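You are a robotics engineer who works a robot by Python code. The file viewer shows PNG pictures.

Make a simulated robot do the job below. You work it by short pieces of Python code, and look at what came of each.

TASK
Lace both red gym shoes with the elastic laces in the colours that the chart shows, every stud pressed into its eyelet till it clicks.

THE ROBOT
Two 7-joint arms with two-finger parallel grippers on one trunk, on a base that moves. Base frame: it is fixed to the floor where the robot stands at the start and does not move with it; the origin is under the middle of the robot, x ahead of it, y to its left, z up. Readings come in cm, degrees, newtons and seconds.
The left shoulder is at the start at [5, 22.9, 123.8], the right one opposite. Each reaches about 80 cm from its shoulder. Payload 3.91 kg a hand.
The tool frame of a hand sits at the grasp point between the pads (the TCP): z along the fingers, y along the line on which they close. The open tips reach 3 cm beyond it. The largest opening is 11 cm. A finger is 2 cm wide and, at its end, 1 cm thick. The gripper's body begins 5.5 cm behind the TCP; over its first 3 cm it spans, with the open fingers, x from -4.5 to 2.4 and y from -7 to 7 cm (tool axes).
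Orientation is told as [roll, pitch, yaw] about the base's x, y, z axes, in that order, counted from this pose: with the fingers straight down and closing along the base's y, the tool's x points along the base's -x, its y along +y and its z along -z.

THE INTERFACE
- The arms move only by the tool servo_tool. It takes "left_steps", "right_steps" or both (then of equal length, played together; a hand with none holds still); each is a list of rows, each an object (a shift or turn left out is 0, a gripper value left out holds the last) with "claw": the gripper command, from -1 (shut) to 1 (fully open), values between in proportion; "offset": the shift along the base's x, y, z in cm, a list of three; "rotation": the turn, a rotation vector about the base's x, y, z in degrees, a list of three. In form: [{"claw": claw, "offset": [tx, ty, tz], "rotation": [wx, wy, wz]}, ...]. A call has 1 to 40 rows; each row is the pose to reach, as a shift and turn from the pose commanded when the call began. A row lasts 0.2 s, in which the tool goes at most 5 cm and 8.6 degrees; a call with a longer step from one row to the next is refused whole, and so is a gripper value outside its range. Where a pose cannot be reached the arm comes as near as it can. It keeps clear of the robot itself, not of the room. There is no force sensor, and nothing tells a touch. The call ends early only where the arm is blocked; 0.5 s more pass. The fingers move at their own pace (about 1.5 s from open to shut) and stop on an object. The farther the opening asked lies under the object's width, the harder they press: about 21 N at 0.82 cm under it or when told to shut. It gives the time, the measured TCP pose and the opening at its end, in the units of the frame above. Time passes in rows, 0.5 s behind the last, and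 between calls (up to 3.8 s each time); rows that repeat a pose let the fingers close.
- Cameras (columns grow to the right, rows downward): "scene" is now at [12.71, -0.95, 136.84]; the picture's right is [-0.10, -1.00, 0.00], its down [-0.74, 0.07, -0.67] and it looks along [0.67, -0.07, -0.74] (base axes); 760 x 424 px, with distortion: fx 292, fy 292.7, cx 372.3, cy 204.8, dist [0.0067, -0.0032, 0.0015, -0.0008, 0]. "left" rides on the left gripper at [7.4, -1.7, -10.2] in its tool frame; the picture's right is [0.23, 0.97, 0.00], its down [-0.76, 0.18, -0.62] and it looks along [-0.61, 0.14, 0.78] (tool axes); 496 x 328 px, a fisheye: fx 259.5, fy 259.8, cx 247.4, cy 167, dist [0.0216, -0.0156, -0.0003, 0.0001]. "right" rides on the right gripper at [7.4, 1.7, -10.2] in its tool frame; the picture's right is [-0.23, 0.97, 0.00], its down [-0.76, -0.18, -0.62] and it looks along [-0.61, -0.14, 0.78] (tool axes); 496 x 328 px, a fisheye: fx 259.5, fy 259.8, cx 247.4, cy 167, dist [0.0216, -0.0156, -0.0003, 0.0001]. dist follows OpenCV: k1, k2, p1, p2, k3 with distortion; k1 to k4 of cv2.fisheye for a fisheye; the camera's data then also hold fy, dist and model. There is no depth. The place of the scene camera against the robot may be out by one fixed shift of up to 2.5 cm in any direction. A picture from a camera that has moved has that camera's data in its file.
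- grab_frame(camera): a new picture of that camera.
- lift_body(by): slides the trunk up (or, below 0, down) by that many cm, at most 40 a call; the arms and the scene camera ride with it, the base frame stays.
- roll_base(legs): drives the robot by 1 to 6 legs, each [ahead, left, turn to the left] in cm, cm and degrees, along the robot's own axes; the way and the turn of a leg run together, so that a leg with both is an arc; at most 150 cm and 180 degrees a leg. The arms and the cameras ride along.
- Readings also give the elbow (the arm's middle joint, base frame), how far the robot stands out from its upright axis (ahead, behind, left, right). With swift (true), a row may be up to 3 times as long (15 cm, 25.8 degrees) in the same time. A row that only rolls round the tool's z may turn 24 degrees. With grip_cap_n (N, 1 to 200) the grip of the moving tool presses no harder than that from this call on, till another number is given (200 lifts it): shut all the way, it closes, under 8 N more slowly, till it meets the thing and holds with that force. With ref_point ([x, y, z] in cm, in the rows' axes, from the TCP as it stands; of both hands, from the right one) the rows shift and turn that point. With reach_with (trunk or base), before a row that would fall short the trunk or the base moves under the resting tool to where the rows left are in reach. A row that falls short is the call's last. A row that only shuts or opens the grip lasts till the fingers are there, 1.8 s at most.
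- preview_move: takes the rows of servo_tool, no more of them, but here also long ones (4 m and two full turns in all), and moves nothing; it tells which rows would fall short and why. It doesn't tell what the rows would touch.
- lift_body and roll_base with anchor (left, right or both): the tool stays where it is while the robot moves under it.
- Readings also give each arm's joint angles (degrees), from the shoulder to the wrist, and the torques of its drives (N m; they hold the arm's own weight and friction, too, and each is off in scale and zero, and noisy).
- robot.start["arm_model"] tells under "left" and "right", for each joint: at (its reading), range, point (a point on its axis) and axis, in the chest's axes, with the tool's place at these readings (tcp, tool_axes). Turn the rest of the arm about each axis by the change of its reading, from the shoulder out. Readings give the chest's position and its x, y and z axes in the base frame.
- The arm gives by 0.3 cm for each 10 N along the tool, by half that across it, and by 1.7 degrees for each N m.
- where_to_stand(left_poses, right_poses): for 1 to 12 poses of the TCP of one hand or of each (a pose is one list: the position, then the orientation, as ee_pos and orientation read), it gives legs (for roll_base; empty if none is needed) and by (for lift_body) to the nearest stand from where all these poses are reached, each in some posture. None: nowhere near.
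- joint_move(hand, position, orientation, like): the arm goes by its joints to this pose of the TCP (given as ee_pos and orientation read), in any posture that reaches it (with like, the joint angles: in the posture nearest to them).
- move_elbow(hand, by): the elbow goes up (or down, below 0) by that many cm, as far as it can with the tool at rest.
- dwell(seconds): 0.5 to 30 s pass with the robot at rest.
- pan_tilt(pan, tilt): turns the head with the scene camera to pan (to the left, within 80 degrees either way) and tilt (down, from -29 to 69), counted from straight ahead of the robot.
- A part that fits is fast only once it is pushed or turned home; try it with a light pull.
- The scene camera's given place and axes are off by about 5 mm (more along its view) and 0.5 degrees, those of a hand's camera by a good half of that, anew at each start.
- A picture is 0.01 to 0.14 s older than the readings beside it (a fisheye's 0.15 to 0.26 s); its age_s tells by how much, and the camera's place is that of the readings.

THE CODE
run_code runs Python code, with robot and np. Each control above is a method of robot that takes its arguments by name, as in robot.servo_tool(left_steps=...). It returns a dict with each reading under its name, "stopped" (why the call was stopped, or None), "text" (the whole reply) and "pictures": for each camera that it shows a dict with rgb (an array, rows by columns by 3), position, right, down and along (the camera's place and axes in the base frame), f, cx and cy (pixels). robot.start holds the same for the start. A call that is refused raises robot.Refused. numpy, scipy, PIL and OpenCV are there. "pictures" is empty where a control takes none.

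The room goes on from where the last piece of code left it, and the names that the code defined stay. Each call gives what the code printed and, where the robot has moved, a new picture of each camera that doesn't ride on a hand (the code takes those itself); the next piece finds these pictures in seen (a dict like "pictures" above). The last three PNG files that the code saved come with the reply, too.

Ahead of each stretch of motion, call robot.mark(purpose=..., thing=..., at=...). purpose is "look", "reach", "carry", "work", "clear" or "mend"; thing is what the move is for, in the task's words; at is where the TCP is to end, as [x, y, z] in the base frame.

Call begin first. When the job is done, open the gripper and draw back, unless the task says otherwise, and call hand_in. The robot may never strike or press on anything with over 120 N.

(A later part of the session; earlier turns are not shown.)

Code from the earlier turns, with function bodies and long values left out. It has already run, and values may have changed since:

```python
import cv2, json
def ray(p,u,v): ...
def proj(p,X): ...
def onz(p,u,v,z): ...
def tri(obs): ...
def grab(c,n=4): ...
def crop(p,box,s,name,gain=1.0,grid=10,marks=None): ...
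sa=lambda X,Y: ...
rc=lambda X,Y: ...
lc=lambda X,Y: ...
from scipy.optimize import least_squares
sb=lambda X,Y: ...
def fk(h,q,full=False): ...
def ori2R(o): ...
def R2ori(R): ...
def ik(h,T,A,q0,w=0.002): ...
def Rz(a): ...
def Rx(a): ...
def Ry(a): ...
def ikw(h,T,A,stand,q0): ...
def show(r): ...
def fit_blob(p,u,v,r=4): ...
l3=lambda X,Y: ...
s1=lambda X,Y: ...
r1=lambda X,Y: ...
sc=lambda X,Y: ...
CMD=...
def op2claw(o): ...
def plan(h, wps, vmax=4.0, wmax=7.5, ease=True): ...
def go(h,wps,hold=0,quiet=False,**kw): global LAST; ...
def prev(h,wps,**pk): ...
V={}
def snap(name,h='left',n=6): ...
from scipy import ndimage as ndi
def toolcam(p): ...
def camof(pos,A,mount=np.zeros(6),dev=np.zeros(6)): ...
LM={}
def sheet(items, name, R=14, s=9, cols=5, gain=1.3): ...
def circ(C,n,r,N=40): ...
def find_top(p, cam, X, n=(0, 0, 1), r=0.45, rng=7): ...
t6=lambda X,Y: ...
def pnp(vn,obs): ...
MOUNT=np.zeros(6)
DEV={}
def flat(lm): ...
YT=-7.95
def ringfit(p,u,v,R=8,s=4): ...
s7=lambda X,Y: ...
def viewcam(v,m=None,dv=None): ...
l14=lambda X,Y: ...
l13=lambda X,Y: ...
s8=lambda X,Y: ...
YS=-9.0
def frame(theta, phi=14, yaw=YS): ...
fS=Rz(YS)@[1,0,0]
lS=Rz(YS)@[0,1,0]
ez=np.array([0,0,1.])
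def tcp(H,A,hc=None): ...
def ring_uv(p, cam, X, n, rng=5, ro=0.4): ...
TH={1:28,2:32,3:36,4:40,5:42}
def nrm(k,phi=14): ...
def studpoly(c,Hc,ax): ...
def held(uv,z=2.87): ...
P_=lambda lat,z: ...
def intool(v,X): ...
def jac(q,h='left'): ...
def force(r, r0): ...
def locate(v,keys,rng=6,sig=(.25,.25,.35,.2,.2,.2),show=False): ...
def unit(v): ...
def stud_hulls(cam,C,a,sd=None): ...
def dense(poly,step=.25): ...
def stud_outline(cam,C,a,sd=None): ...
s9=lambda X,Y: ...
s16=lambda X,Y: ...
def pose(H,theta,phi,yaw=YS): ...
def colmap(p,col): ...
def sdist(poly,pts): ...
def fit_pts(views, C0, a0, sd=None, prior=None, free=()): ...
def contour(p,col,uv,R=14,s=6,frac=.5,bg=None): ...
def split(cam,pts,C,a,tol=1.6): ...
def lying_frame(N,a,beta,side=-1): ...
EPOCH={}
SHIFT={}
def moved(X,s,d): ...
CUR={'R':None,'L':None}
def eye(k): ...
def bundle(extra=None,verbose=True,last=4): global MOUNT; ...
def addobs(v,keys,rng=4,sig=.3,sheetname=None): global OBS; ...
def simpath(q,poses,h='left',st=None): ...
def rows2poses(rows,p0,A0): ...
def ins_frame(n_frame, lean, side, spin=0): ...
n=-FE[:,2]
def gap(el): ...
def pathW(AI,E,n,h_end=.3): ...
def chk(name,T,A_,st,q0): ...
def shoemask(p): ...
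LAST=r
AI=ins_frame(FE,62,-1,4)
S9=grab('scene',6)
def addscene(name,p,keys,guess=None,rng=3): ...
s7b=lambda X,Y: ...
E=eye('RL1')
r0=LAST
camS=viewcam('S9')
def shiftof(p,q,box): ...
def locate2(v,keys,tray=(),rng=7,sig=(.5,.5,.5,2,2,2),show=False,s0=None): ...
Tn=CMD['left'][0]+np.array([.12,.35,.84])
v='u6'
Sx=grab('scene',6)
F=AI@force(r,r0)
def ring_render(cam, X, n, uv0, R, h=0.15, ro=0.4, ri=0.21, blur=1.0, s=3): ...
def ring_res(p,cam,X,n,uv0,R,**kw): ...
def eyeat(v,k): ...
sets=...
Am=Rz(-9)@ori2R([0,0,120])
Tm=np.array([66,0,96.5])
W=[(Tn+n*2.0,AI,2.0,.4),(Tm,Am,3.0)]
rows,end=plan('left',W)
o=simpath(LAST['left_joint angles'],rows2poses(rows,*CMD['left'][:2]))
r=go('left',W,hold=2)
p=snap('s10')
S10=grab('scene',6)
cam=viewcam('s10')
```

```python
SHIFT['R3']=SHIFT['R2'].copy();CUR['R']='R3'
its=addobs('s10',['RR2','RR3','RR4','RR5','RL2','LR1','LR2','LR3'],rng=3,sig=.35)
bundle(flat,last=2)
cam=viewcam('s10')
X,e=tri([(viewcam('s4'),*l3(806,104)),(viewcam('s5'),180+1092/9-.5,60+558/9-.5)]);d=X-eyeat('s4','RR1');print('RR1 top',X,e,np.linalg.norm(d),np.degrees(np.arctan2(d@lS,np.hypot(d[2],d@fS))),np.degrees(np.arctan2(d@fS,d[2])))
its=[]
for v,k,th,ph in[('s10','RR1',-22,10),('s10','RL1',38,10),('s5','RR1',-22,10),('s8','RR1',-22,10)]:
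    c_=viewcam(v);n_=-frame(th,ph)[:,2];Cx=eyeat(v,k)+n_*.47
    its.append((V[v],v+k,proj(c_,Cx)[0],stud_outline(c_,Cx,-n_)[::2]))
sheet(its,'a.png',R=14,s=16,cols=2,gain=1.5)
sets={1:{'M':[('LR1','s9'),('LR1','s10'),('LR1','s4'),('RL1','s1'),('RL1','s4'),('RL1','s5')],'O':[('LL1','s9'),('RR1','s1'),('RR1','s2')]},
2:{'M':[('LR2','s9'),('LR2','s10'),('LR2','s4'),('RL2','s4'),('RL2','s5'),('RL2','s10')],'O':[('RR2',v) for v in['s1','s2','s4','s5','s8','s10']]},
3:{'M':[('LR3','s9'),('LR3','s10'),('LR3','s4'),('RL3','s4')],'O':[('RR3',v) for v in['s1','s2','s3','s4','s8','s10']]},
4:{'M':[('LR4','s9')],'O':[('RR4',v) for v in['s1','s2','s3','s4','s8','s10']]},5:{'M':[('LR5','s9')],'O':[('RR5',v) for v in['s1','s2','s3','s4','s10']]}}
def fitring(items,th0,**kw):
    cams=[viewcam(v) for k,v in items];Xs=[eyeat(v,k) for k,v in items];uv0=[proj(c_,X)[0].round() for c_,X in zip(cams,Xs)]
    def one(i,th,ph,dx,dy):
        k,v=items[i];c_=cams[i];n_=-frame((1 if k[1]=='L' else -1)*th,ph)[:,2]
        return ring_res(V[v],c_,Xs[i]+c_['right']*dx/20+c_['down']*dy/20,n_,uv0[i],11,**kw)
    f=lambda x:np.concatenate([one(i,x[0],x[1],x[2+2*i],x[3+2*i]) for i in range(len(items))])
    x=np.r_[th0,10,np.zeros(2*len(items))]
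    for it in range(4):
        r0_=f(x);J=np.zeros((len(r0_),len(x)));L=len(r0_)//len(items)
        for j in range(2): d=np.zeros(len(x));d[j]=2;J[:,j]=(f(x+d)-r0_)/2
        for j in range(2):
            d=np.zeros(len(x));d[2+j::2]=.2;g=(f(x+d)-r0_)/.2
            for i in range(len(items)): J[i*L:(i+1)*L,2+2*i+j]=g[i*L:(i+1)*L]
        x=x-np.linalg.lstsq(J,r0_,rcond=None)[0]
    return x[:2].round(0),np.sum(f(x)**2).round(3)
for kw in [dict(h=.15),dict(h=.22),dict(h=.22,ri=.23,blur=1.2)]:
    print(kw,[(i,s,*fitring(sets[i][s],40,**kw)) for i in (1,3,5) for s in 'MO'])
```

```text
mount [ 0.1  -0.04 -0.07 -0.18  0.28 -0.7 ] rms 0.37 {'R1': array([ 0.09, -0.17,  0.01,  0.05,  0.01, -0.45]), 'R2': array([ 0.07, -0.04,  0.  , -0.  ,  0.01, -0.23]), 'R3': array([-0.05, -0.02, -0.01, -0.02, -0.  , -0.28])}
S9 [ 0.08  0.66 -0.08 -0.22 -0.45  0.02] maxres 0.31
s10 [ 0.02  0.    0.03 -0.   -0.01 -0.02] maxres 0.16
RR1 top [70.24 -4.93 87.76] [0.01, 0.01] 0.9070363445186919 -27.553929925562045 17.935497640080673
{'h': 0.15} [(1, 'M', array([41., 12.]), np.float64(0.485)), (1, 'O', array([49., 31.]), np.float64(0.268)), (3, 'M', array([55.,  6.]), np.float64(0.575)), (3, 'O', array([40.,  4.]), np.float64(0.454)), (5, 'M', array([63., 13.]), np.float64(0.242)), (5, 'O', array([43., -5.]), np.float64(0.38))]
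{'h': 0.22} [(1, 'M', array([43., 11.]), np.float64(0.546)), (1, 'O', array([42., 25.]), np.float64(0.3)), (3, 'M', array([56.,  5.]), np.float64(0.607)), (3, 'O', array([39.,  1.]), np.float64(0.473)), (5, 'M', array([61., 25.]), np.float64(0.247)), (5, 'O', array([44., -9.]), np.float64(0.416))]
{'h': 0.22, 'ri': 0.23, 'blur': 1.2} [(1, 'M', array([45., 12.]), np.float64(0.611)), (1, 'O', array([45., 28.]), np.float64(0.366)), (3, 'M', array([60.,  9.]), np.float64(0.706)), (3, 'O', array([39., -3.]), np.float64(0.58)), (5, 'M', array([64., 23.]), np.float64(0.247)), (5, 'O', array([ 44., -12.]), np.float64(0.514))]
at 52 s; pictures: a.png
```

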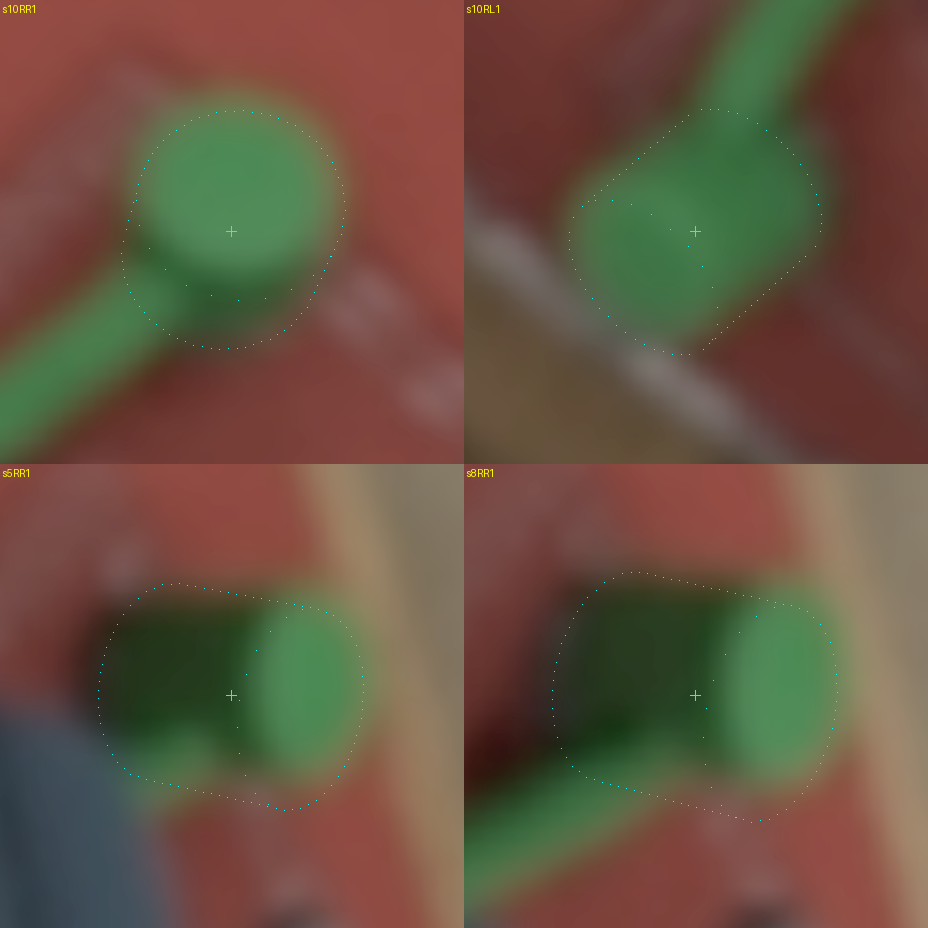

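```python
THM={1:38,2:47,3:53,4:57,5:59};THO={1:28,2:33,3:38,4:40,5:43};PHO={1:16,2:15,3:15,4:12,5:5}
def ang(k):
    i=int(k[2]);med=k[:2] in('LR','RL');s=1 if k[1]=='L' else -1
    return (s*THM[i],12 if i>1 else 14) if med else (s*THO[i],PHO[i])
def nrm(k): return -frame(*ang(k))[:,2]
def shoe_h(P,s):
    c=(eye(s+'R3')+eye(s+'L3'))/2;d=P-c;u=d@fS;t=np.abs(d@lS)
    top=np.interp(u,[-14,-13,-11,-8,-5,-4,0,4,6,10,13,14.5],[84,90,90.3,89.3,89.6,90.4,89.5,88.4,86.8,85.6,83,78])
    t0=np.interp(u,[-14,-6,-4.5],[1.5,1.5,0]);tt=np.maximum(t-t0,0)
    return np.where(t<5.3,top-tt**2/4.5,78.4)
def box_pts(xs,ys,zs): return np.stack(np.meshgrid(xs,ys,zs),-1).reshape(-1,3)
HAND=np.vstack([box_pts([-2.4,0,2.4],np.linspace(-7,7,9),[-5.5,-8.5,-12]),box_pts([-4.5],[-3,-1.5,0,1.5,3],[-5.5,-8.5,-12]),box_pts([-4.5],[-7,7],[-7]),box_pts([5.5,9.5],[-3.7,.3],[-9.5,-13.5]),box_pts([-4.5,4.5],[-4.5,4.5],[-16,-19,-22])])
def clear(T,A_):
    P=HAND@A_.T+T
    return dict(wall=(37.3-.122*P[:,0]-P[:,1]).min(),shoe=min((P[:,2]-shoe_h(P,s)).min() for s in 'RL'),shelf=(90.8+.105*P[:,1]-P[:,0]).min(),box=np.where(P[:,1]<-35.5,P[:,2]-86,9).min())
def check(W,q=None,start=None,show=True,**pk):
    sv=CMD['left']
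    if start is not None: CMD['left']=start
    rows,end=plan('left',W,**pk);ps=rows2poses(rows,*CMD['left'][:2]);CMD['left']=sv
    o=simpath(LAST['left_joint angles'] if q is None else q,ps);cl=[clear(*p_) for p_ in ps]
    res={k:round(float(min(c_[k] for c_ in cl)),1) for k in cl[0]};res['elbow']=round(float(min(gap(x[1]) for x in o)),1);res['ikerr']=round(float(max(x[3] for x in o)),2)
    if show: print(len(rows),res,o[-1][0].round(0))
    return o[-1][0],end
print('done pose',clear(Tn,AI))
q=np.array(LAST['left_joint angles']);stt=CMD['left']
for key,i in [('B3R',5),('A1R',4),('B4R',3),('A3R',2),('A5R',1)]:
    print(key,i);k1='LR%d'%i;k2='LL%d'%i;tt=min(42,THM[i]-6)
    q,stt=check([(pose(LM[key]+[0,0,10],10,0,YT)+(None,)),(pose(LM[key]-[0,0,.4],10,0,YT)+(None,))],q,stt)
    q,stt=check([pose([62,-12,97],0,5)+(None,),pose(eye(k2)+[0,0,5.5],-25,12,-34)+(None,),pose(eye(k1)+nrm(k1)*.4,-tt,12)+(None,)],q,stt)
    F=frame(14,16);C_=eye(k2)+fS*1.6-lS*.3+[0,0,.1];A_=lying_frame(-F[:,2],Rz(-40)@F[:,1],3)
    q,stt=check([pose(eye(k1)+[0,0,4],-15,12,10)+(None,),(C_-A_@[-1.13,0,2.65],A_,None)],q,stt)
    A_=ins_frame(frame(*ang(k2)),62,-1)
    q,stt=check([(eye(k2)-A_@[-1.5,0,2.9],A_,None)],q,stt)
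    q,stt=check([(np.array([62,5,98]),Rz(-9)@ori2R([0,-15,130]),None),pose([62,-12,95],0,0)+(None,)],q,stt)
```

```text
done pose {'wall': np.float64(18.120633142439715), 'shoe': np.float64(0.565124838990883), 'shelf': np.float64(22.17368300469883), 'box': np.float64(9.0)}
B3R 5
12 {'wall': 25.6, 'shoe': 9.0, 'shelf': 17.4, 'box': 7.0, 'elbow': 7.6, 'ikerr': 0.0} [  88.   30. -108.   99.  -92.   62.  -17.]
18 {'wall': 13.3, 'shoe': 3.9, 'shelf': 17.8, 'box': 9.0, 'elbow': 5.5, 'ikerr': 0.0} [ 101.   67. -120.  107. -116.  106.  -52.]
11 {'wall': 5.2, 'shoe': 5.8, 'shelf': 10.0, 'box': 9.0, 'elbow': 7.1, 'ikerr': 0.0} [  98.   70. -110.   63.  -71.   99.  -40.]
13 {'wall': -1.7, 'shoe': 0.7, 'shelf': 11.1, 'box': 9.0, 'elbow': 4.6, 'ikerr': 0.0} [ 106.  119. -123.  100.  -31.   31.  -34.]
21 {'wall': -0.1, 'shoe': 1.6, 'shelf': 18.7, 'box': 9.0, 'elbow': 4.5, 'ikerr': 0.0} [ 84.  63. -75. 117. -88. 100. -33.]
A1R 4
7 {'wall': 38.6, 'shoe': 9.0, 'shelf': 8.9, 'box': 9.0, 'elbow': 12.2, 'ikerr': 0.0} [ 70.  39. -81.  83. -98.  78. -43.]
17 {'wall': 13.4, 'shoe': 4.0, 'shelf': 10.6, 'box': 9.0, 'elbow': 5.9, 'ikerr': 0.0} [  87.   66. -102.  102. -121.  111.  -57.]
11 {'wall': 5.2, 'shoe': 5.9, 'shelf': 8.1, 'box': 9.0, 'elbow': 7.8, 'ikerr': 0.0} [ 84.  66. -89.  57. -79. 104. -41.]
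12 {'wall': -0.8, 'shoe': 1.6, 'shelf': 9.1, 'box': 9.0, 'elbow': 4.5, 'ikerr': 0.0} [  80.  109. -105.   99.  -23.   26.  -33.]
20 {'wall': 0.8, 'shoe': 2.3, 'shelf': 18.4, 'box': 9.0, 'elbow': 4.6, 'ikerr': 0.0} [ 96.  64. -89. 117. -85.  94. -34.]
B4R 3
9 {'wall': 39.7, 'shoe': 9.0, 'shelf': 20.5, 'box': 7.0, 'elbow': 11.5, 'ikerr': 0.0} [  79.   34.  -98.  109. -102.   70.  -10.]
18 {'wall': 13.5, 'shoe': 4.1, 'shelf': 14.3, 'box': 9.0, 'elbow': 6.5, 'ikerr': 0.0} [  89.   62. -105.   97. -120.  108.  -57.]
11 {'wall': 5.3, 'shoe': 6.0, 'shelf': 6.2, 'box': 9.0, 'elbow': 8.7, 'ikerr': 0.0} [ 85.  61. -92.  49. -78. 104. -44.]
12 {'wall': -0.1, 'shoe': 2.2, 'shelf': 7.3, 'box': 9.0, 'elbow': 4.5, 'ikerr': 0.0} [  75.  105. -100.   97.  -31.   26.  -24.]
20 {'wall': 1.4, 'shoe': 2.9, 'shelf': 18.1, 'box': 9.0, 'elbow': 4.6, 'ikerr': 0.0} [100.  64. -94. 117. -84.  92. -34.]
A3R 2
6 {'wall': 39.1, 'shoe': 8.9, 'shelf': 17.3, 'box': 9.0, 'elbow': 11.6, 'ikerr': 0.0} [  82.   48. -101.  105.  -95.   67.  -29.]
16 {'wall': 13.7, 'shoe': 4.5, 'shelf': 12.4, 'box': 9.0, 'elbow': 7.2, 'ikerr': 0.0} [  92.   59. -109.   92. -117.  105.  -59.]
11 {'wall': 5.5, 'shoe': 6.3, 'shelf': 4.3, 'box': 9.0, 'elbow': 9.8, 'ikerr': 0.0} [ 86.  55. -95.  40. -77. 103. -48.]
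11 {'wall': 1.1, 'shoe': 1.6, 'shelf': 5.5, 'box': 9.0, 'elbow': 4.6, 'ikerr': 0.0} [ 74. 102. -98.  96. -40.  24. -19.]
20 {'wall': 2.6, 'shoe': 2.5, 'shelf': 17.8, 'box': 9.0, 'elbow': 4.6, 'ikerr': 0.0} [104.  63. -99. 117. -83.  90. -34.]
A5R 1
6 {'wall': 39.0, 'shoe': 8.9, 'shelf': 22.1, 'box': 9.0, 'elbow': 10.7, 'ikerr': 0.0} [  85.   54. -108.  124. -102.   64.  -15.]
17 {'wall': 13.7, 'shoe': 6.5, 'shelf': 10.1, 'box': 9.0, 'elbow': 8.1, 'ikerr': 0.0} [  96.   58. -113.   84. -108.   98.  -64.]
10 {'wall': 5.6, 'shoe': 8.4, 'shelf': 2.4, 'box': 9.0, 'elbow': 11.1, 'ikerr': 0.0} [  86.   47. -101.   26.  -73.  103.  -54.]
11 {'wall': 2.2, 'shoe': 1.2, 'shelf': 3.6, 'box': 9.0, 'elbow': 4.5, 'ikerr': 0.0} [ 77.  99. -98.  95. -53.  24. -10.]
19 {'wall': 3.9, 'shoe': 2.5, 'shelf': 17.2, 'box': 9.0, 'elbow': 4.5, 'ikerr': 0.0} [ 84.  63. -74. 117. -88. 100. -33.]
at 52 s; pictures: none, as the robot has not moved
```

```python
REST=set(k for k in LM if k[0] in'AB')-{'A4R','A4L'}
def hover_tray(key,pre,colour,via=()):
    A_=frame(pre,0,YT);top=LM[key];G=top-[0,0,.52]-A_@[0,0,3]
    Tt=G+[0,0,2.2]
    W=list(via)+[(G+[0,0,7],A_,2.4),(Tt,A_,2.2,.7)]
    check(W);robot.mark(purpose='reach',thing=colour+' lace',at=G.tolist())
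    r=go('left',W,hold=2);print('elbow',r['left_elbow'])
    v='h'+key;p=snap(v);cam=viewcam(v)
    ks=[]
    for k in sorted(REST):
        t=intool(v,LM[k]);uv=proj(cam,LM[k])[0]
        if 15<uv[1]<165 and 30<uv[0]<460 and (k==key or not(180<uv[0]<320 and uv[1]>95)): ks.append(k)
    d=locate2(v,[],ks,rng=8,sig=(.2,.2,.2,.25,.25,.3),show=True)
    cam=viewcam(v);crop(p,(100,20,400,200),4,'a.png',1.3,grid=20,marks=proj(cam,[LM[k] for k in ks]))
    t=intool(v,top);want=A_.T@(top-G);print(ks,'stud in tool',t,'wanted',want)
    return CMD['left'][0]+A_@(t-want),A_
G,AP=hover_tray('B3R',10,'yellow',via=[(np.array([64,-15,96]),frame(4,0,4),2.6)])
```

```text
11 {'wall': 26.0, 'shoe': 11.2, 'shelf': 17.5, 'box': 9.0, 'elbow': 7.7, 'ikerr': 0.0} [  90.   31. -106.  101.  -90.   64.  -17.]
t 54.9 rows 13 stop None pos [62.57, -31.76, 85.18] err [-0.08  0.11  0.25] [0.11 0.08 0.13] open 2.16 q [89.2, 31.2, -105.7, 100.5, -90.5, 64.8, -17.4] chest z 112.94
elbow [56.59, -0.42, 112.34]
hB3R [ 0.02  0.17  0.23 -0.11 -0.03 -0.07] res 2.2
['B1L', 'B1R', 'B3R', 'B5R'] stud in tool [-0.17 -0.    4.91] wanted [0.09 0.   2.49]
at 55 s; pictures: scene, a.png
```

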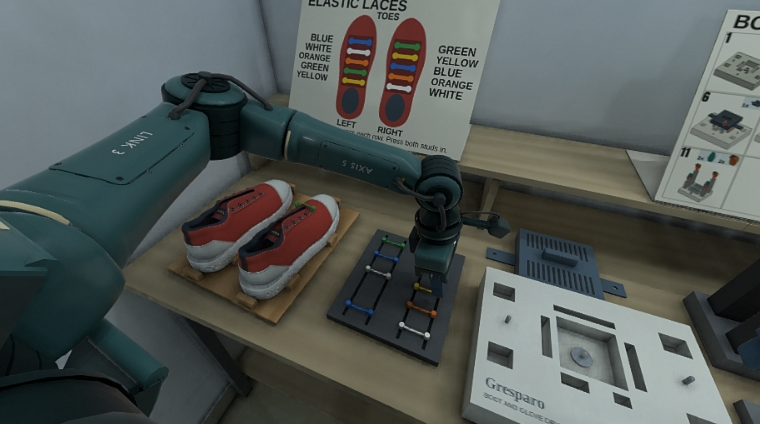

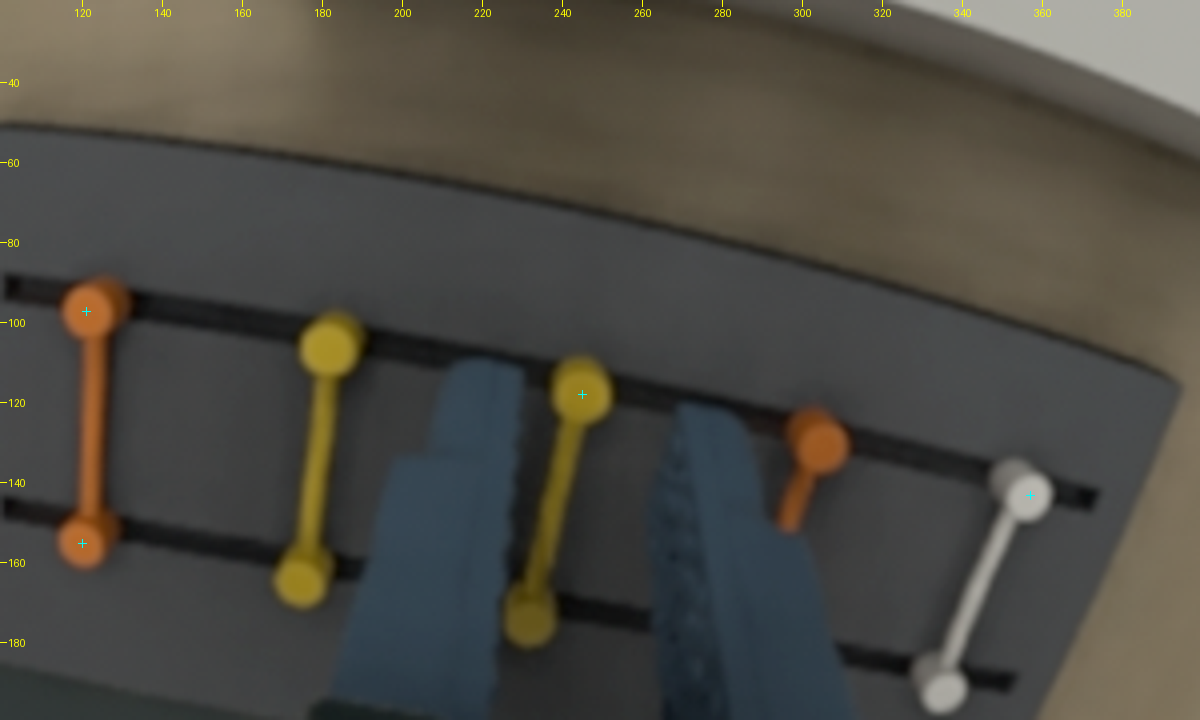

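```python
ST=(17.6,-30.25,-11.7,112.85)
def rowgeo(s,i):
    med=s+('R' if s=='L' else 'L')+str(i);out=s+s+str(i);sg=1 if s=='L' else -1   # sg: side of the outer row
    rid=(eye(med)+eye(out))/2+ez*{1:.55,2:.7,3:.8,4:.88,5:.9}[i]
    return med,out,sg,rid
def take_and_carry(key,G,AP,s,i,tilt,colour):
    global HCt,ATl
    go('left',[(G+[0,0,.7],AP,1.9),(G,AP,1.8,.2),(G,AP,0)],hold=1)
    REST.discard(key[:2]+'R');REST.discard(key[:2]+'L')
    HCt=AP.T@(LM[key]-[0,0,.4]-(LM[key]-[0,0,.52]-AP@[0,0,3]));ATl=AP.T@[0,0,-1.]
    med,out,sg,rid=rowgeo(s,i);ph=ang(med)[1]
    A1=frame(-sg*25,ph,YS-sg*25);H1=rid+lS*sg*1.4+ez*4.9
    Hg=G+AP@HCt;mid=np.array([(Hg[0]+H1[0])/2,-12,96.5])
    W=[(G+[0,0,1.3],AP,None,.2),(G+[0,0,6],AP,None),(tcp(mid,frame(0,5,YS-sg*8),HCt),frame(0,5,YS-sg*8),None)]
    if s=='L': A_=frame(-14,9,YS-18);W.append((tcp([H1[0]-1,4,97],A_,HCt),A_,None))
    W+=[(tcp(H1+ez*.6-lS*.4,A1,HCt),A1,None,.8),(tcp(H1,A1,HCt),A1,None)]
    check(W);robot.mark(purpose='carry',thing=colour+' lace',at=W[-1][0].tolist())
    r=go('left',W,hold=2);print('elbow',r['left_elbow'])
    v='d'+s+str(i);p=snap(v);EPOCH[v]=dict(CUR);return v
v=take_and_carry('B3R',G,AP,'L',5,42,'yellow');print(HCt,ATl)
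cam=viewcam(v);crop(V[v],(60,0,400,200),4,'a.png',1.4,grid=20,marks=proj(cam,[eye(s+'%d'%i) for i in range(1,6) for s in['LR','LL']]))
c=camof(np.zeros(3),np.eye(3),MOUNT);sheet([(V[v],v,(247,125),stud_outline(c,HCt,ATl))],'b.png',R=24,s=12,gain=1.6)
```

```text
t 56.3 rows 4 stop None pos [62.65, -32.09, 82.74] err [ 0.02 -0.06  0.24] [ 0.11  0.08 -0.07] open 0.7 q [86.6, 30.0, -106.7, 98.6, -92.8, 62.7, -17.4] chest z 112.95
18 {'wall': 13.8, 'shoe': 9.4, 'shelf': 17.1, 'box': 7.5, 'elbow': 5.5, 'ikerr': 0.0} [ 111.   84. -111.  110. -113.  102.  -92.]
t 60.5 rows 20 stop None pos [64.88, 12.3, 96.81] err [-0.06  0.05 -0.07] [0.1  0.15 0.22] open 0.7 q [106.3, 83.9, -106.0, 109.6, -113.2, 102.1, -91.9] chest z 112.89
elbow [38.12, 19.9, 113.78]
[0.02 0.   2.88] [-0.17  0.    0.98]
at 61 s; pictures: scene, a.png, b.png
```

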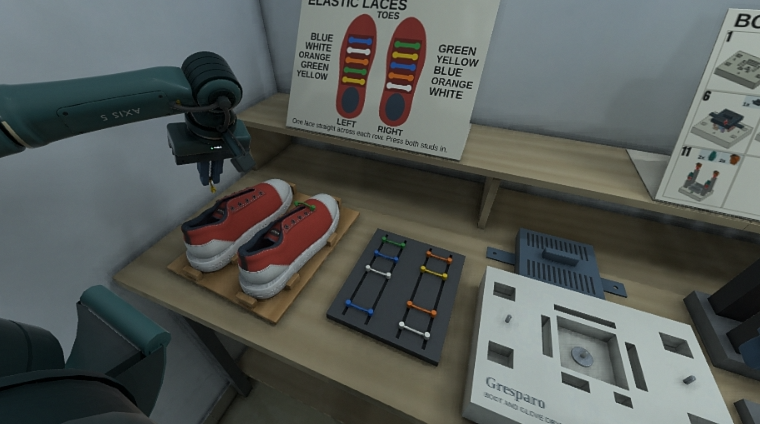

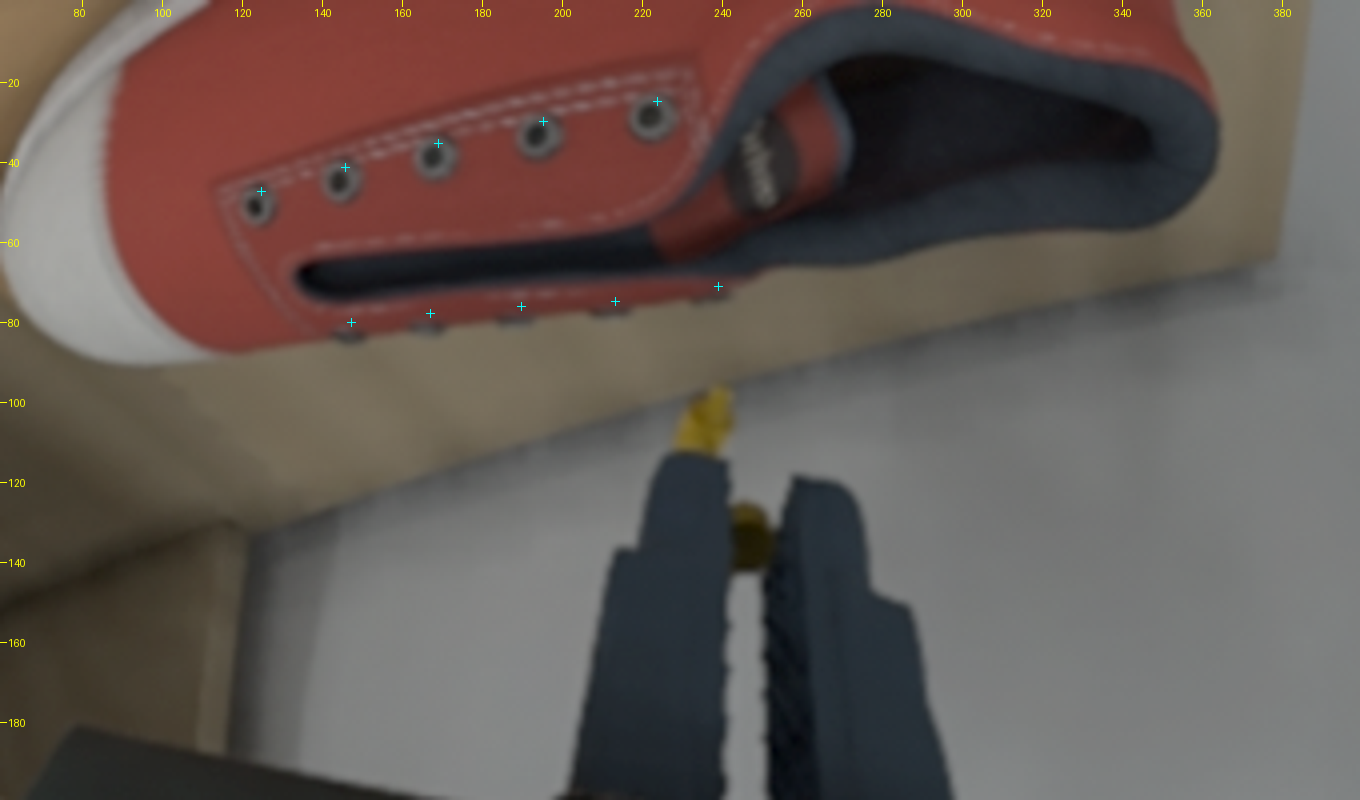

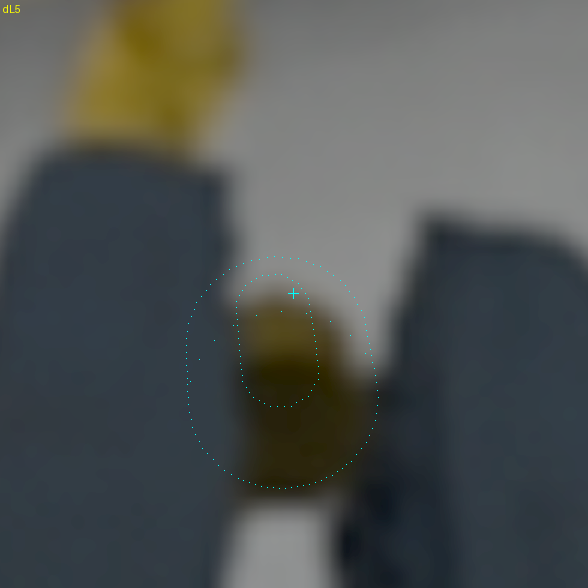

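```python
p=V[v]=dict(V[v]);p['rgb']=grab('left',24)['rgb'];Sx=grab('scene',12)
a_=p['rgb'].astype(float);lin=(a_/255)**2.2
ch=(lin[...,0]-lin[...,2]);q=dict(p);q['rgb']=np.repeat(np.clip(ch/0.03*255,0,255)[...,None],3,2).astype(np.uint8)
q2=dict(p);q2['rgb']=np.clip(a_*3,0,255).astype(np.uint8)
sheet([(q,'chroma',(247,128),stud_outline(c,HCt,ATl)),(q2,'gain',(247,128),stud_outline(c,HCt,ATl))],'b.png',R=18,s=16,gain=1.0,cols=2)
crop(Sx,(190,165,240,210),18,'a.png',1.5,grid=5)
```

```text
at 61 s; pictures: b.png, a.png
```

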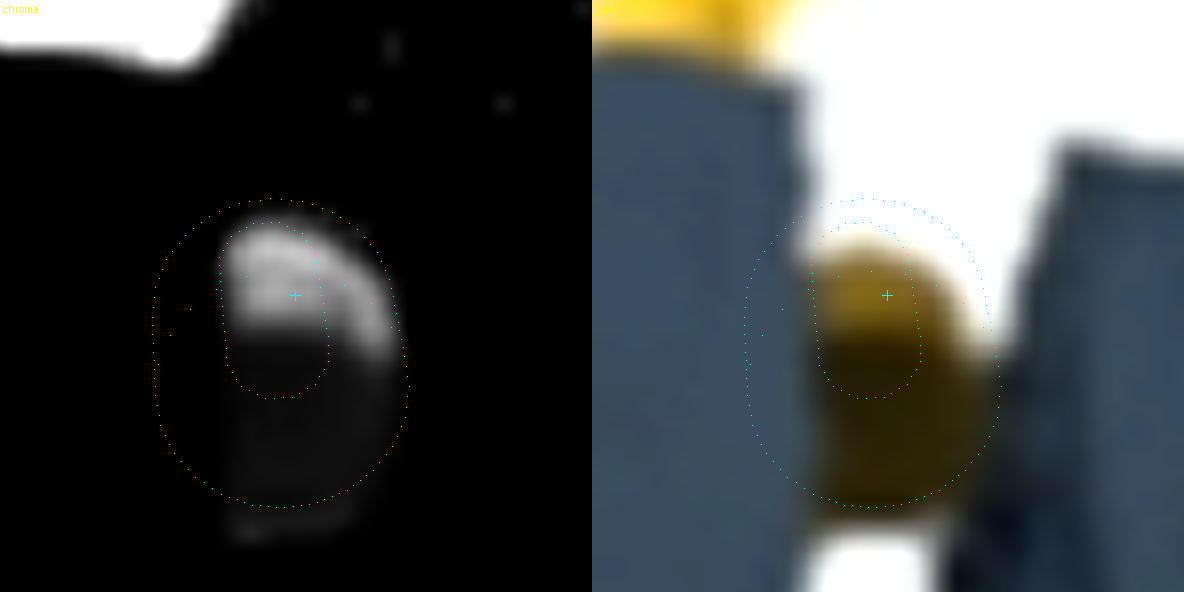

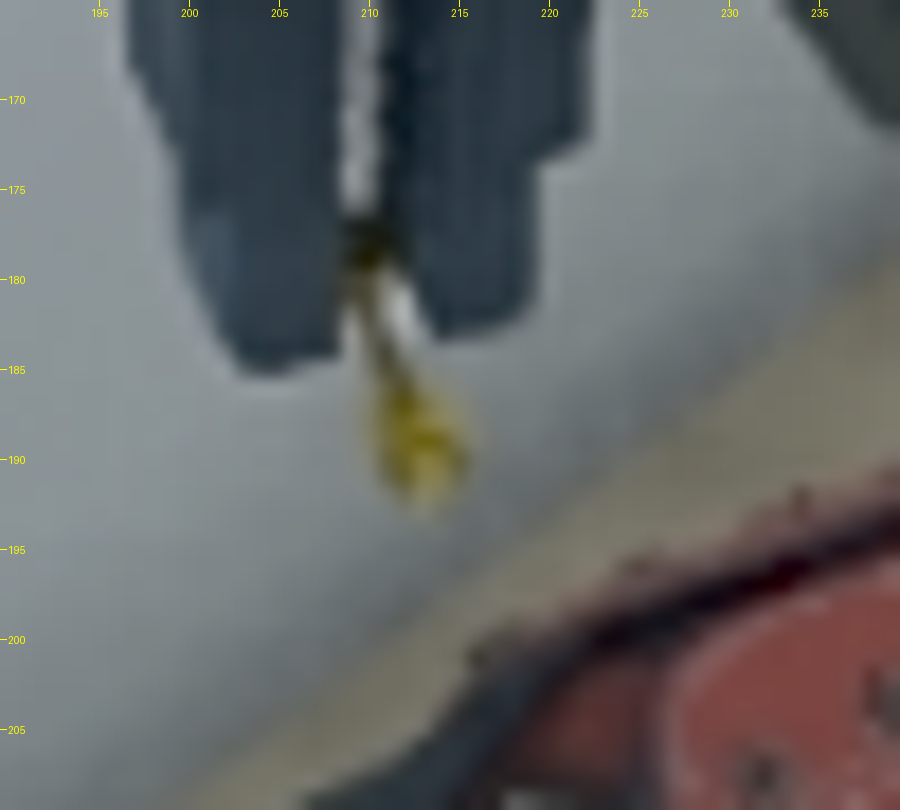

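```python
HCt=np.array([-.10,0,2.88])
DEFS=[.1,.1,.1,.12,.12,.15]
its=addobs(v,['LR1','LR2','LR3','LR4','LR5'],rng=5,sig=.3)
bundle(flat,last=1)
def drape(s,i,tilt,colour,corr=np.zeros(3),out0=1.45):
    global AIN
    med,out,sg,rid=rowgeo(s,i);th,ph=ang(med);n=nrm(med);E=eye(med)
    AIN=frame(-sg*tilt,ph)
    P_=lambda lat,z,f=0:rid+lS*sg*lat+ez*z+fS*f+corr
    tip=HCt+ATl*1.0
    Tend=E+n*(out0-1.0)-AIN@tip+corr
    He=Tend+AIN@HCt
    W=[]
    for H,t,y in [(P_(1.6,3.4),27,25),(P_(.7,2.5),30,20),(P_(-.7,1.9),34,10),(P_(-1.9,1.2,.1),38,3)]:
        A_=frame(-sg*min(t,tilt),ph,YS-sg*y);W.append((tcp(H,A_,HCt),A_,None,.45))
    W+=[(Tend+ez*.45+lS*sg*.1,AIN,None,.3),(Tend,AIN,None)]
    check(W);robot.mark(purpose='carry',thing=colour+' lace',at=Tend.tolist())
    r=go('left',W,hold=2);v='e'+s+str(i);snap(v);EPOCH[v]=dict(CUR);return v
v=drape('L',5,42,'yellow');Sx=grab('scene',6)
cam=viewcam(v);c=camof(np.zeros(3),np.eye(3),MOUNT)
crop(V[v],(110,80,330,180),7,'a.png',1.6,grid=10,marks=np.vstack([proj(cam,[eye('LR%d'%i) for i in range(1,6)]),proj(c,[HCt,HCt+ATl])]))
crop(Sx,(195,170,275,230),14,'c.png',1.5,grid=10)
```

```text
mount [ 0.12 -0.04 -0.08 -0.2   0.27 -0.61] rms 0.36 {'R1': array([ 0.09, -0.15,  0.  ,  0.03,  0.  , -0.48]), 'R2': array([ 0.07, -0.04,  0.  , -0.  ,  0.01, -0.21]), 'R3': array([-0.05, -0.02, -0.01, -0.01, -0.  , -0.3 ])}
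dL5 [-0.1  -0.12 -0.13 -0.02  0.03  0.  ] maxres 0.2
12 {'wall': 14.0, 'shoe': 5.1, 'shelf': 18.0, 'box': 9.0, 'elbow': 5.5, 'ikerr': 0.0} [  96.   67. -112.  107. -117.  110.  -52.]
t 63.9 rows 14 stop None pos [64.65, 7.17, 91.25] err [-0.14  0.09  0.14] [ 0.   -0.05  0.26] open 0.7 q [99.2, 66.2, -115.8, 107.0, -115.2, 108.8, -51.7] chest z 112.69
at 64 s; pictures: scene, a.png, c.png
```

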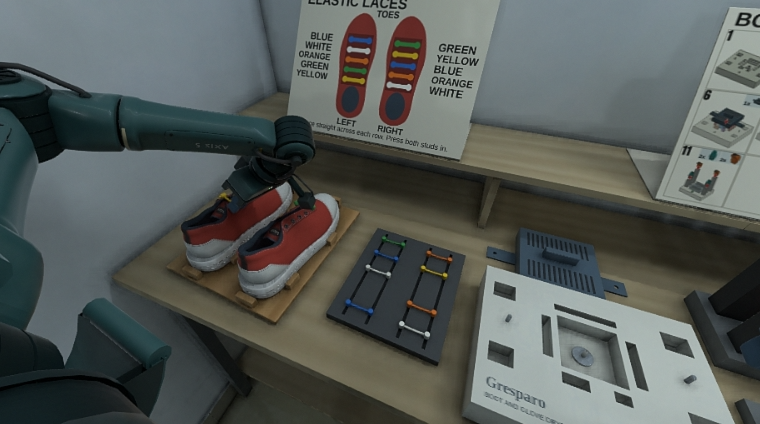

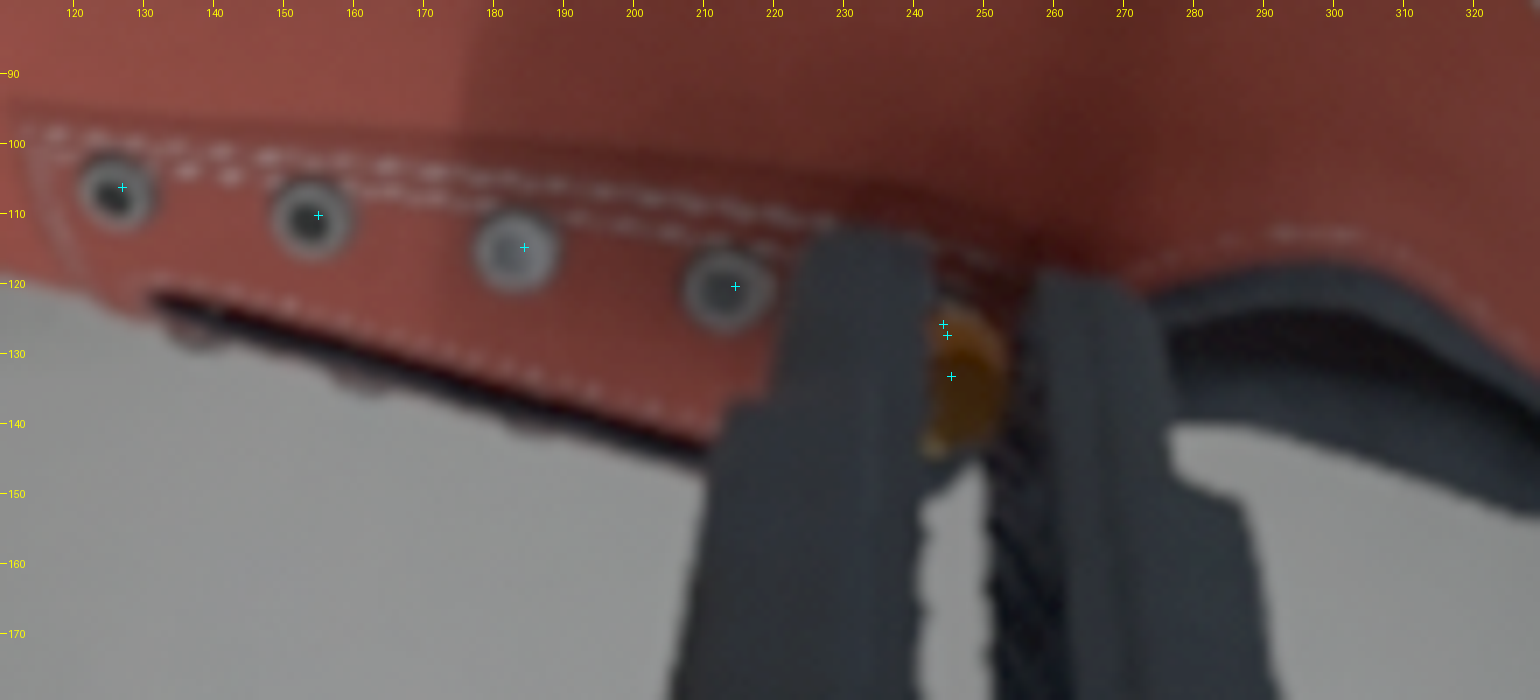

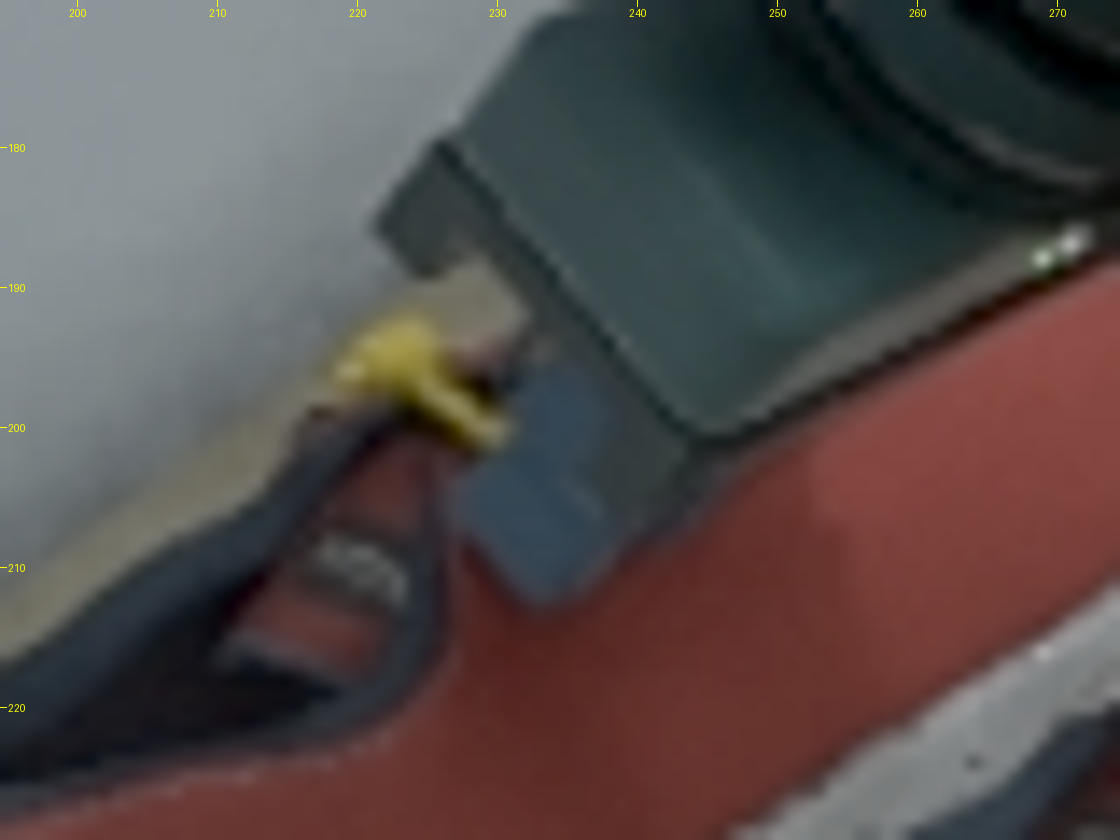

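```python
def aim(v,k,keys,tipt_):
    locate2(v,keys,rng=5,sig=(.15,.15,.15,.15,.15,.2),show=True)
    A_=V[v]['cmd'][1];Et=intool(v,eye(k));nt=A_.T@nrm(k);d=Et-tipt_;h=-d@nt;lat=d+nt*h
    print(k,'eyelet in tool',Et,'tip above',round(h,2),'sideways',lat)
    return V[v]['cmd'][0]+A_@d
tip1=HCt+ATl
Tc=aim(v,'LR5',['LR1','LR2','LR3','LR4'],tip1);n=nrm('LR5');r0=LAST;S_0=Sx
nF=-frame(-36,10)[:,2]
def report(name,k,keys,r0,Sref=None,box=None):
    r=LAST;p=snap(name);EPOCH[name]=dict(CUR);locate2(name,keys,rng=9,sig=(.4,.4,.4,.3,.3,.3),s0=np.r_[np.array(r['left_ee_pos'])-CMD['left'][0],0,0,0])
    A_=CMD['left'][1];F=A_@force(r,r0);Et=intool(name,eye(k))
    print(name,'F axial',(F@-nrm(k)).round(1),'F',F,'open',r['left_opening'],'eyelet in tool',Et,'read err',np.array(r['left_ee_pos'])-CMD['left'][0],'dev',DEV[name]);return Et
robot.mark(purpose='work',thing='yellow lace, right stud',at=(Tc-n*.55).tolist())
go('left',[(Tc+n*.3,AIN,None),(Tc-n*.1,AIN,None),(Tc-n*.1-nF*.7,AIN,None,.09)],hold=2,quiet=True)
report('f1','LR5',['LR1','LR2','LR3','LR4'],r0);print('seated at',HCt+ATl*.47)
Sx=grab('scene',6);print(shiftof(S_0,Sx,(183,225,235,272)))
sheet([(V[v],'pre',(235,130)),(V['f1'],'f1',(235,130))],'a.png',R=36,s=9,cols=2,gain=1.8);crop(Sx,(195,170,275,230),10,'c.png',1.5,grid=10)
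```

```text
eL5 [-0.1  -0.12  0.02 -0.    0.06 -0.05] res 0.7
LR5 eyelet in tool [-0.51 -0.08  4.39] tip above 0.57 sideways [-0.07 -0.08 -0.02]
f1 F axial 4.9 F [ 1.79  2.63 -5.22] open 0.71 eyelet in tool [-0.25  0.    3.52] read err [-0.02 -0.09  0.38] dev [-0.07 -0.38  0.38  0.01  0.1  -0.01]
seated at [-0.18  0.    3.34]
[ 0.14 -0.06]
at 65 s; pictures: scene, a.png, c.png
```

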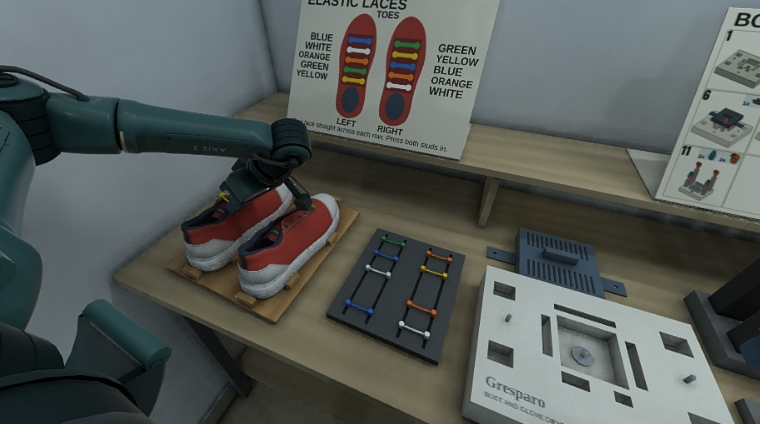

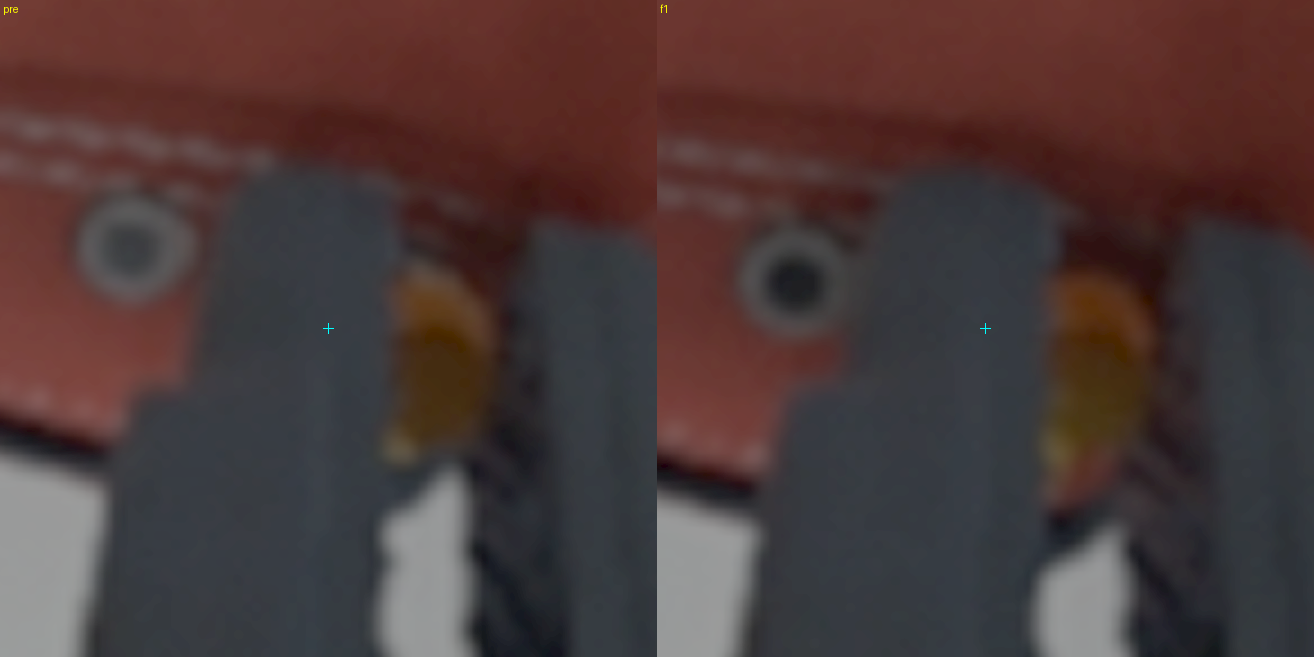

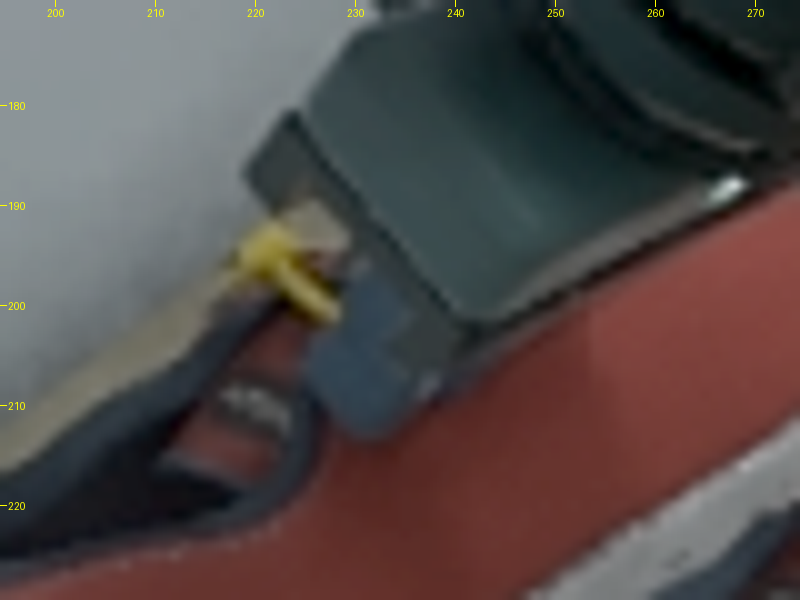

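```python
go('left',[(Tc-n*.6-nF*.7,AIN,None,.07)],hold=2,quiet=True)
report('f2','LR5',['LR1','LR2','LR3','LR4'],r0);print('seated at',HCt+ATl*.47)
Sx=grab('scene',6);print(shiftof(S_0,Sx,(183,225,235,272)))
sheet([(V['f1'],'f1',(235,130)),(V['f2'],'f2',(235,130))],'a.png',R=36,s=9,cols=2,gain=1.8);crop(Sx,(195,170,275,230),10,'c.png',1.5,grid=10)
```

```text
f2 F axial 13.7 F [  3.54   9.67 -10.46] open 0.71 eyelet in tool [-0.25  0.01  3.44] read err [-0.15 -0.54  0.5 ] dev [-0.09 -0.76  0.59  0.    0.08 -0.01]
seated at [-0.18  0.    3.34]
[-0.23 -0.28]
at 66 s; pictures: scene, a.png, c.png
```

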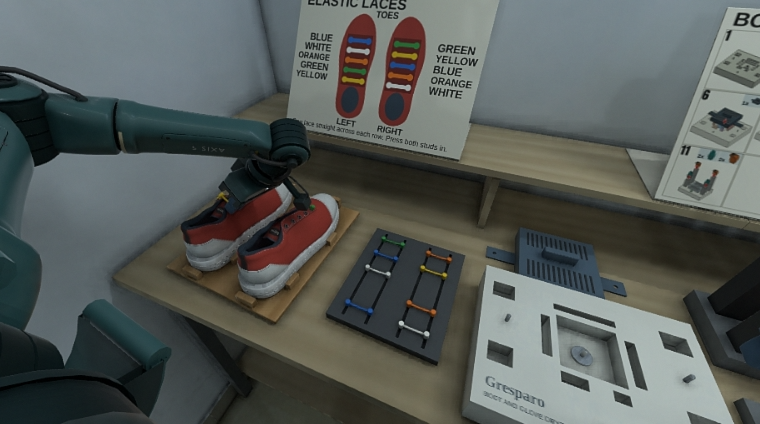

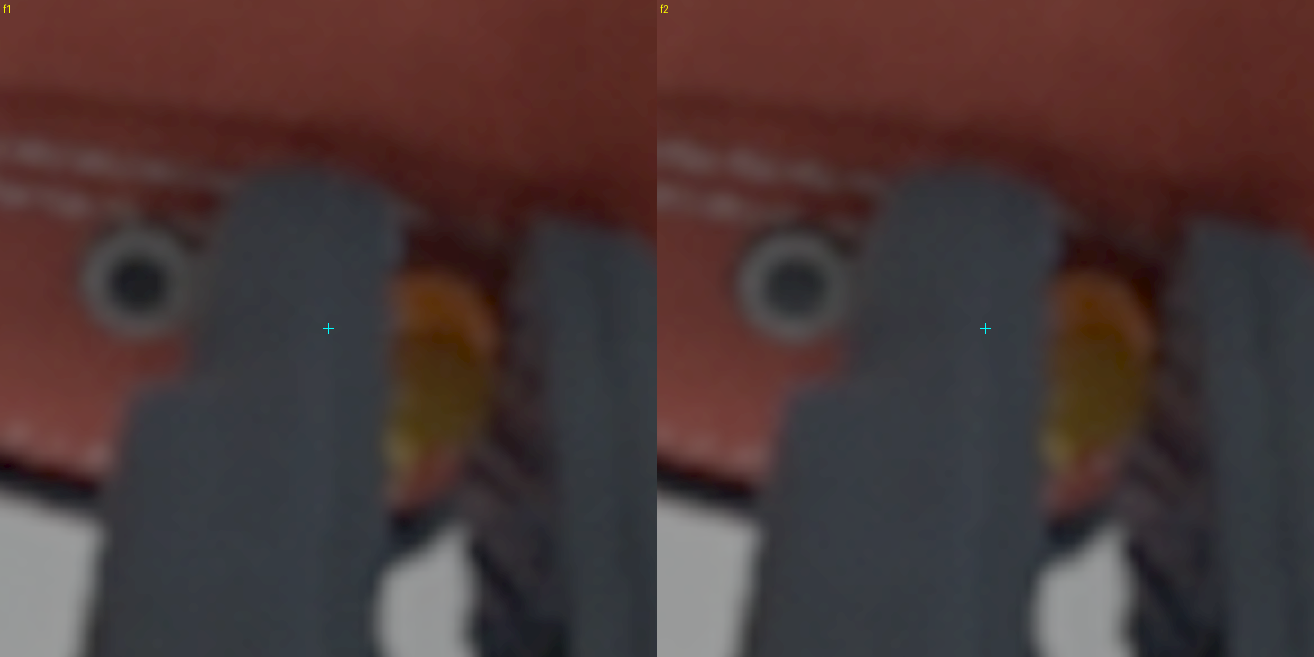

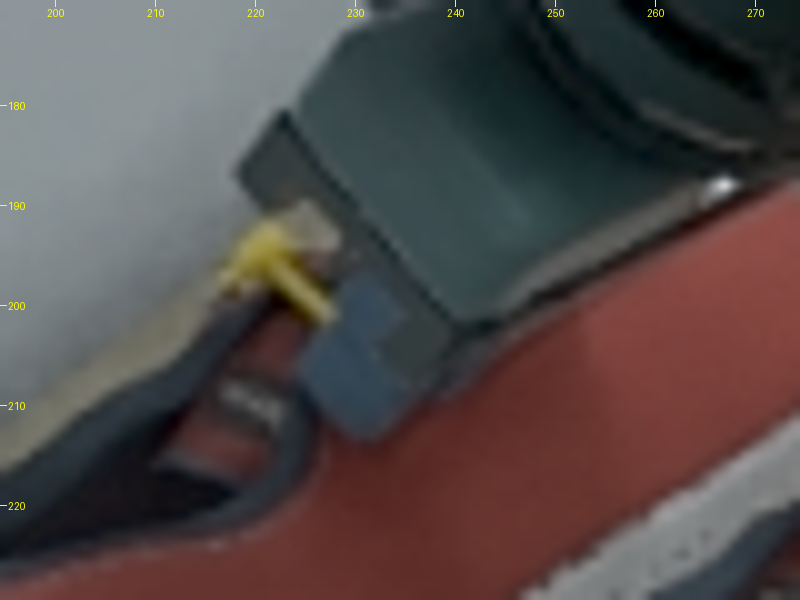

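```python
Tn=CMD['left'][0]+np.array([0,-.63,.47])
go('left',[(Tn,AIN,None,.12),(Tn+n*.25,AIN,None)],hold=2,quiet=True)
report('f3','LR5',['LR1','LR2','LR3','LR4'],r0)
Sx=grab('scene',6);print(shiftof(S_0,Sx,(183,225,235,272)))
sheet([(V['f2'],'f2',(235,130)),(V['f3'],'f3',(235,130))],'a.png',R=36,s=9,cols=2,gain=1.8);crop(Sx,(195,170,275,230),10,'c.png',1.5,grid=10)
```

```text
f3 F axial -3.0 F [ 0.47 -2.3   2.1 ] open 0.71 eyelet in tool [-0.31 -0.01  3.57] read err [-0.13  0.34 -0.  ] dev [-0.1  -0.03  0.05  0.02  0.3  -0.05]
[ 0.74 -0.21]
at 68 s; pictures: scene, a.png, c.png
```

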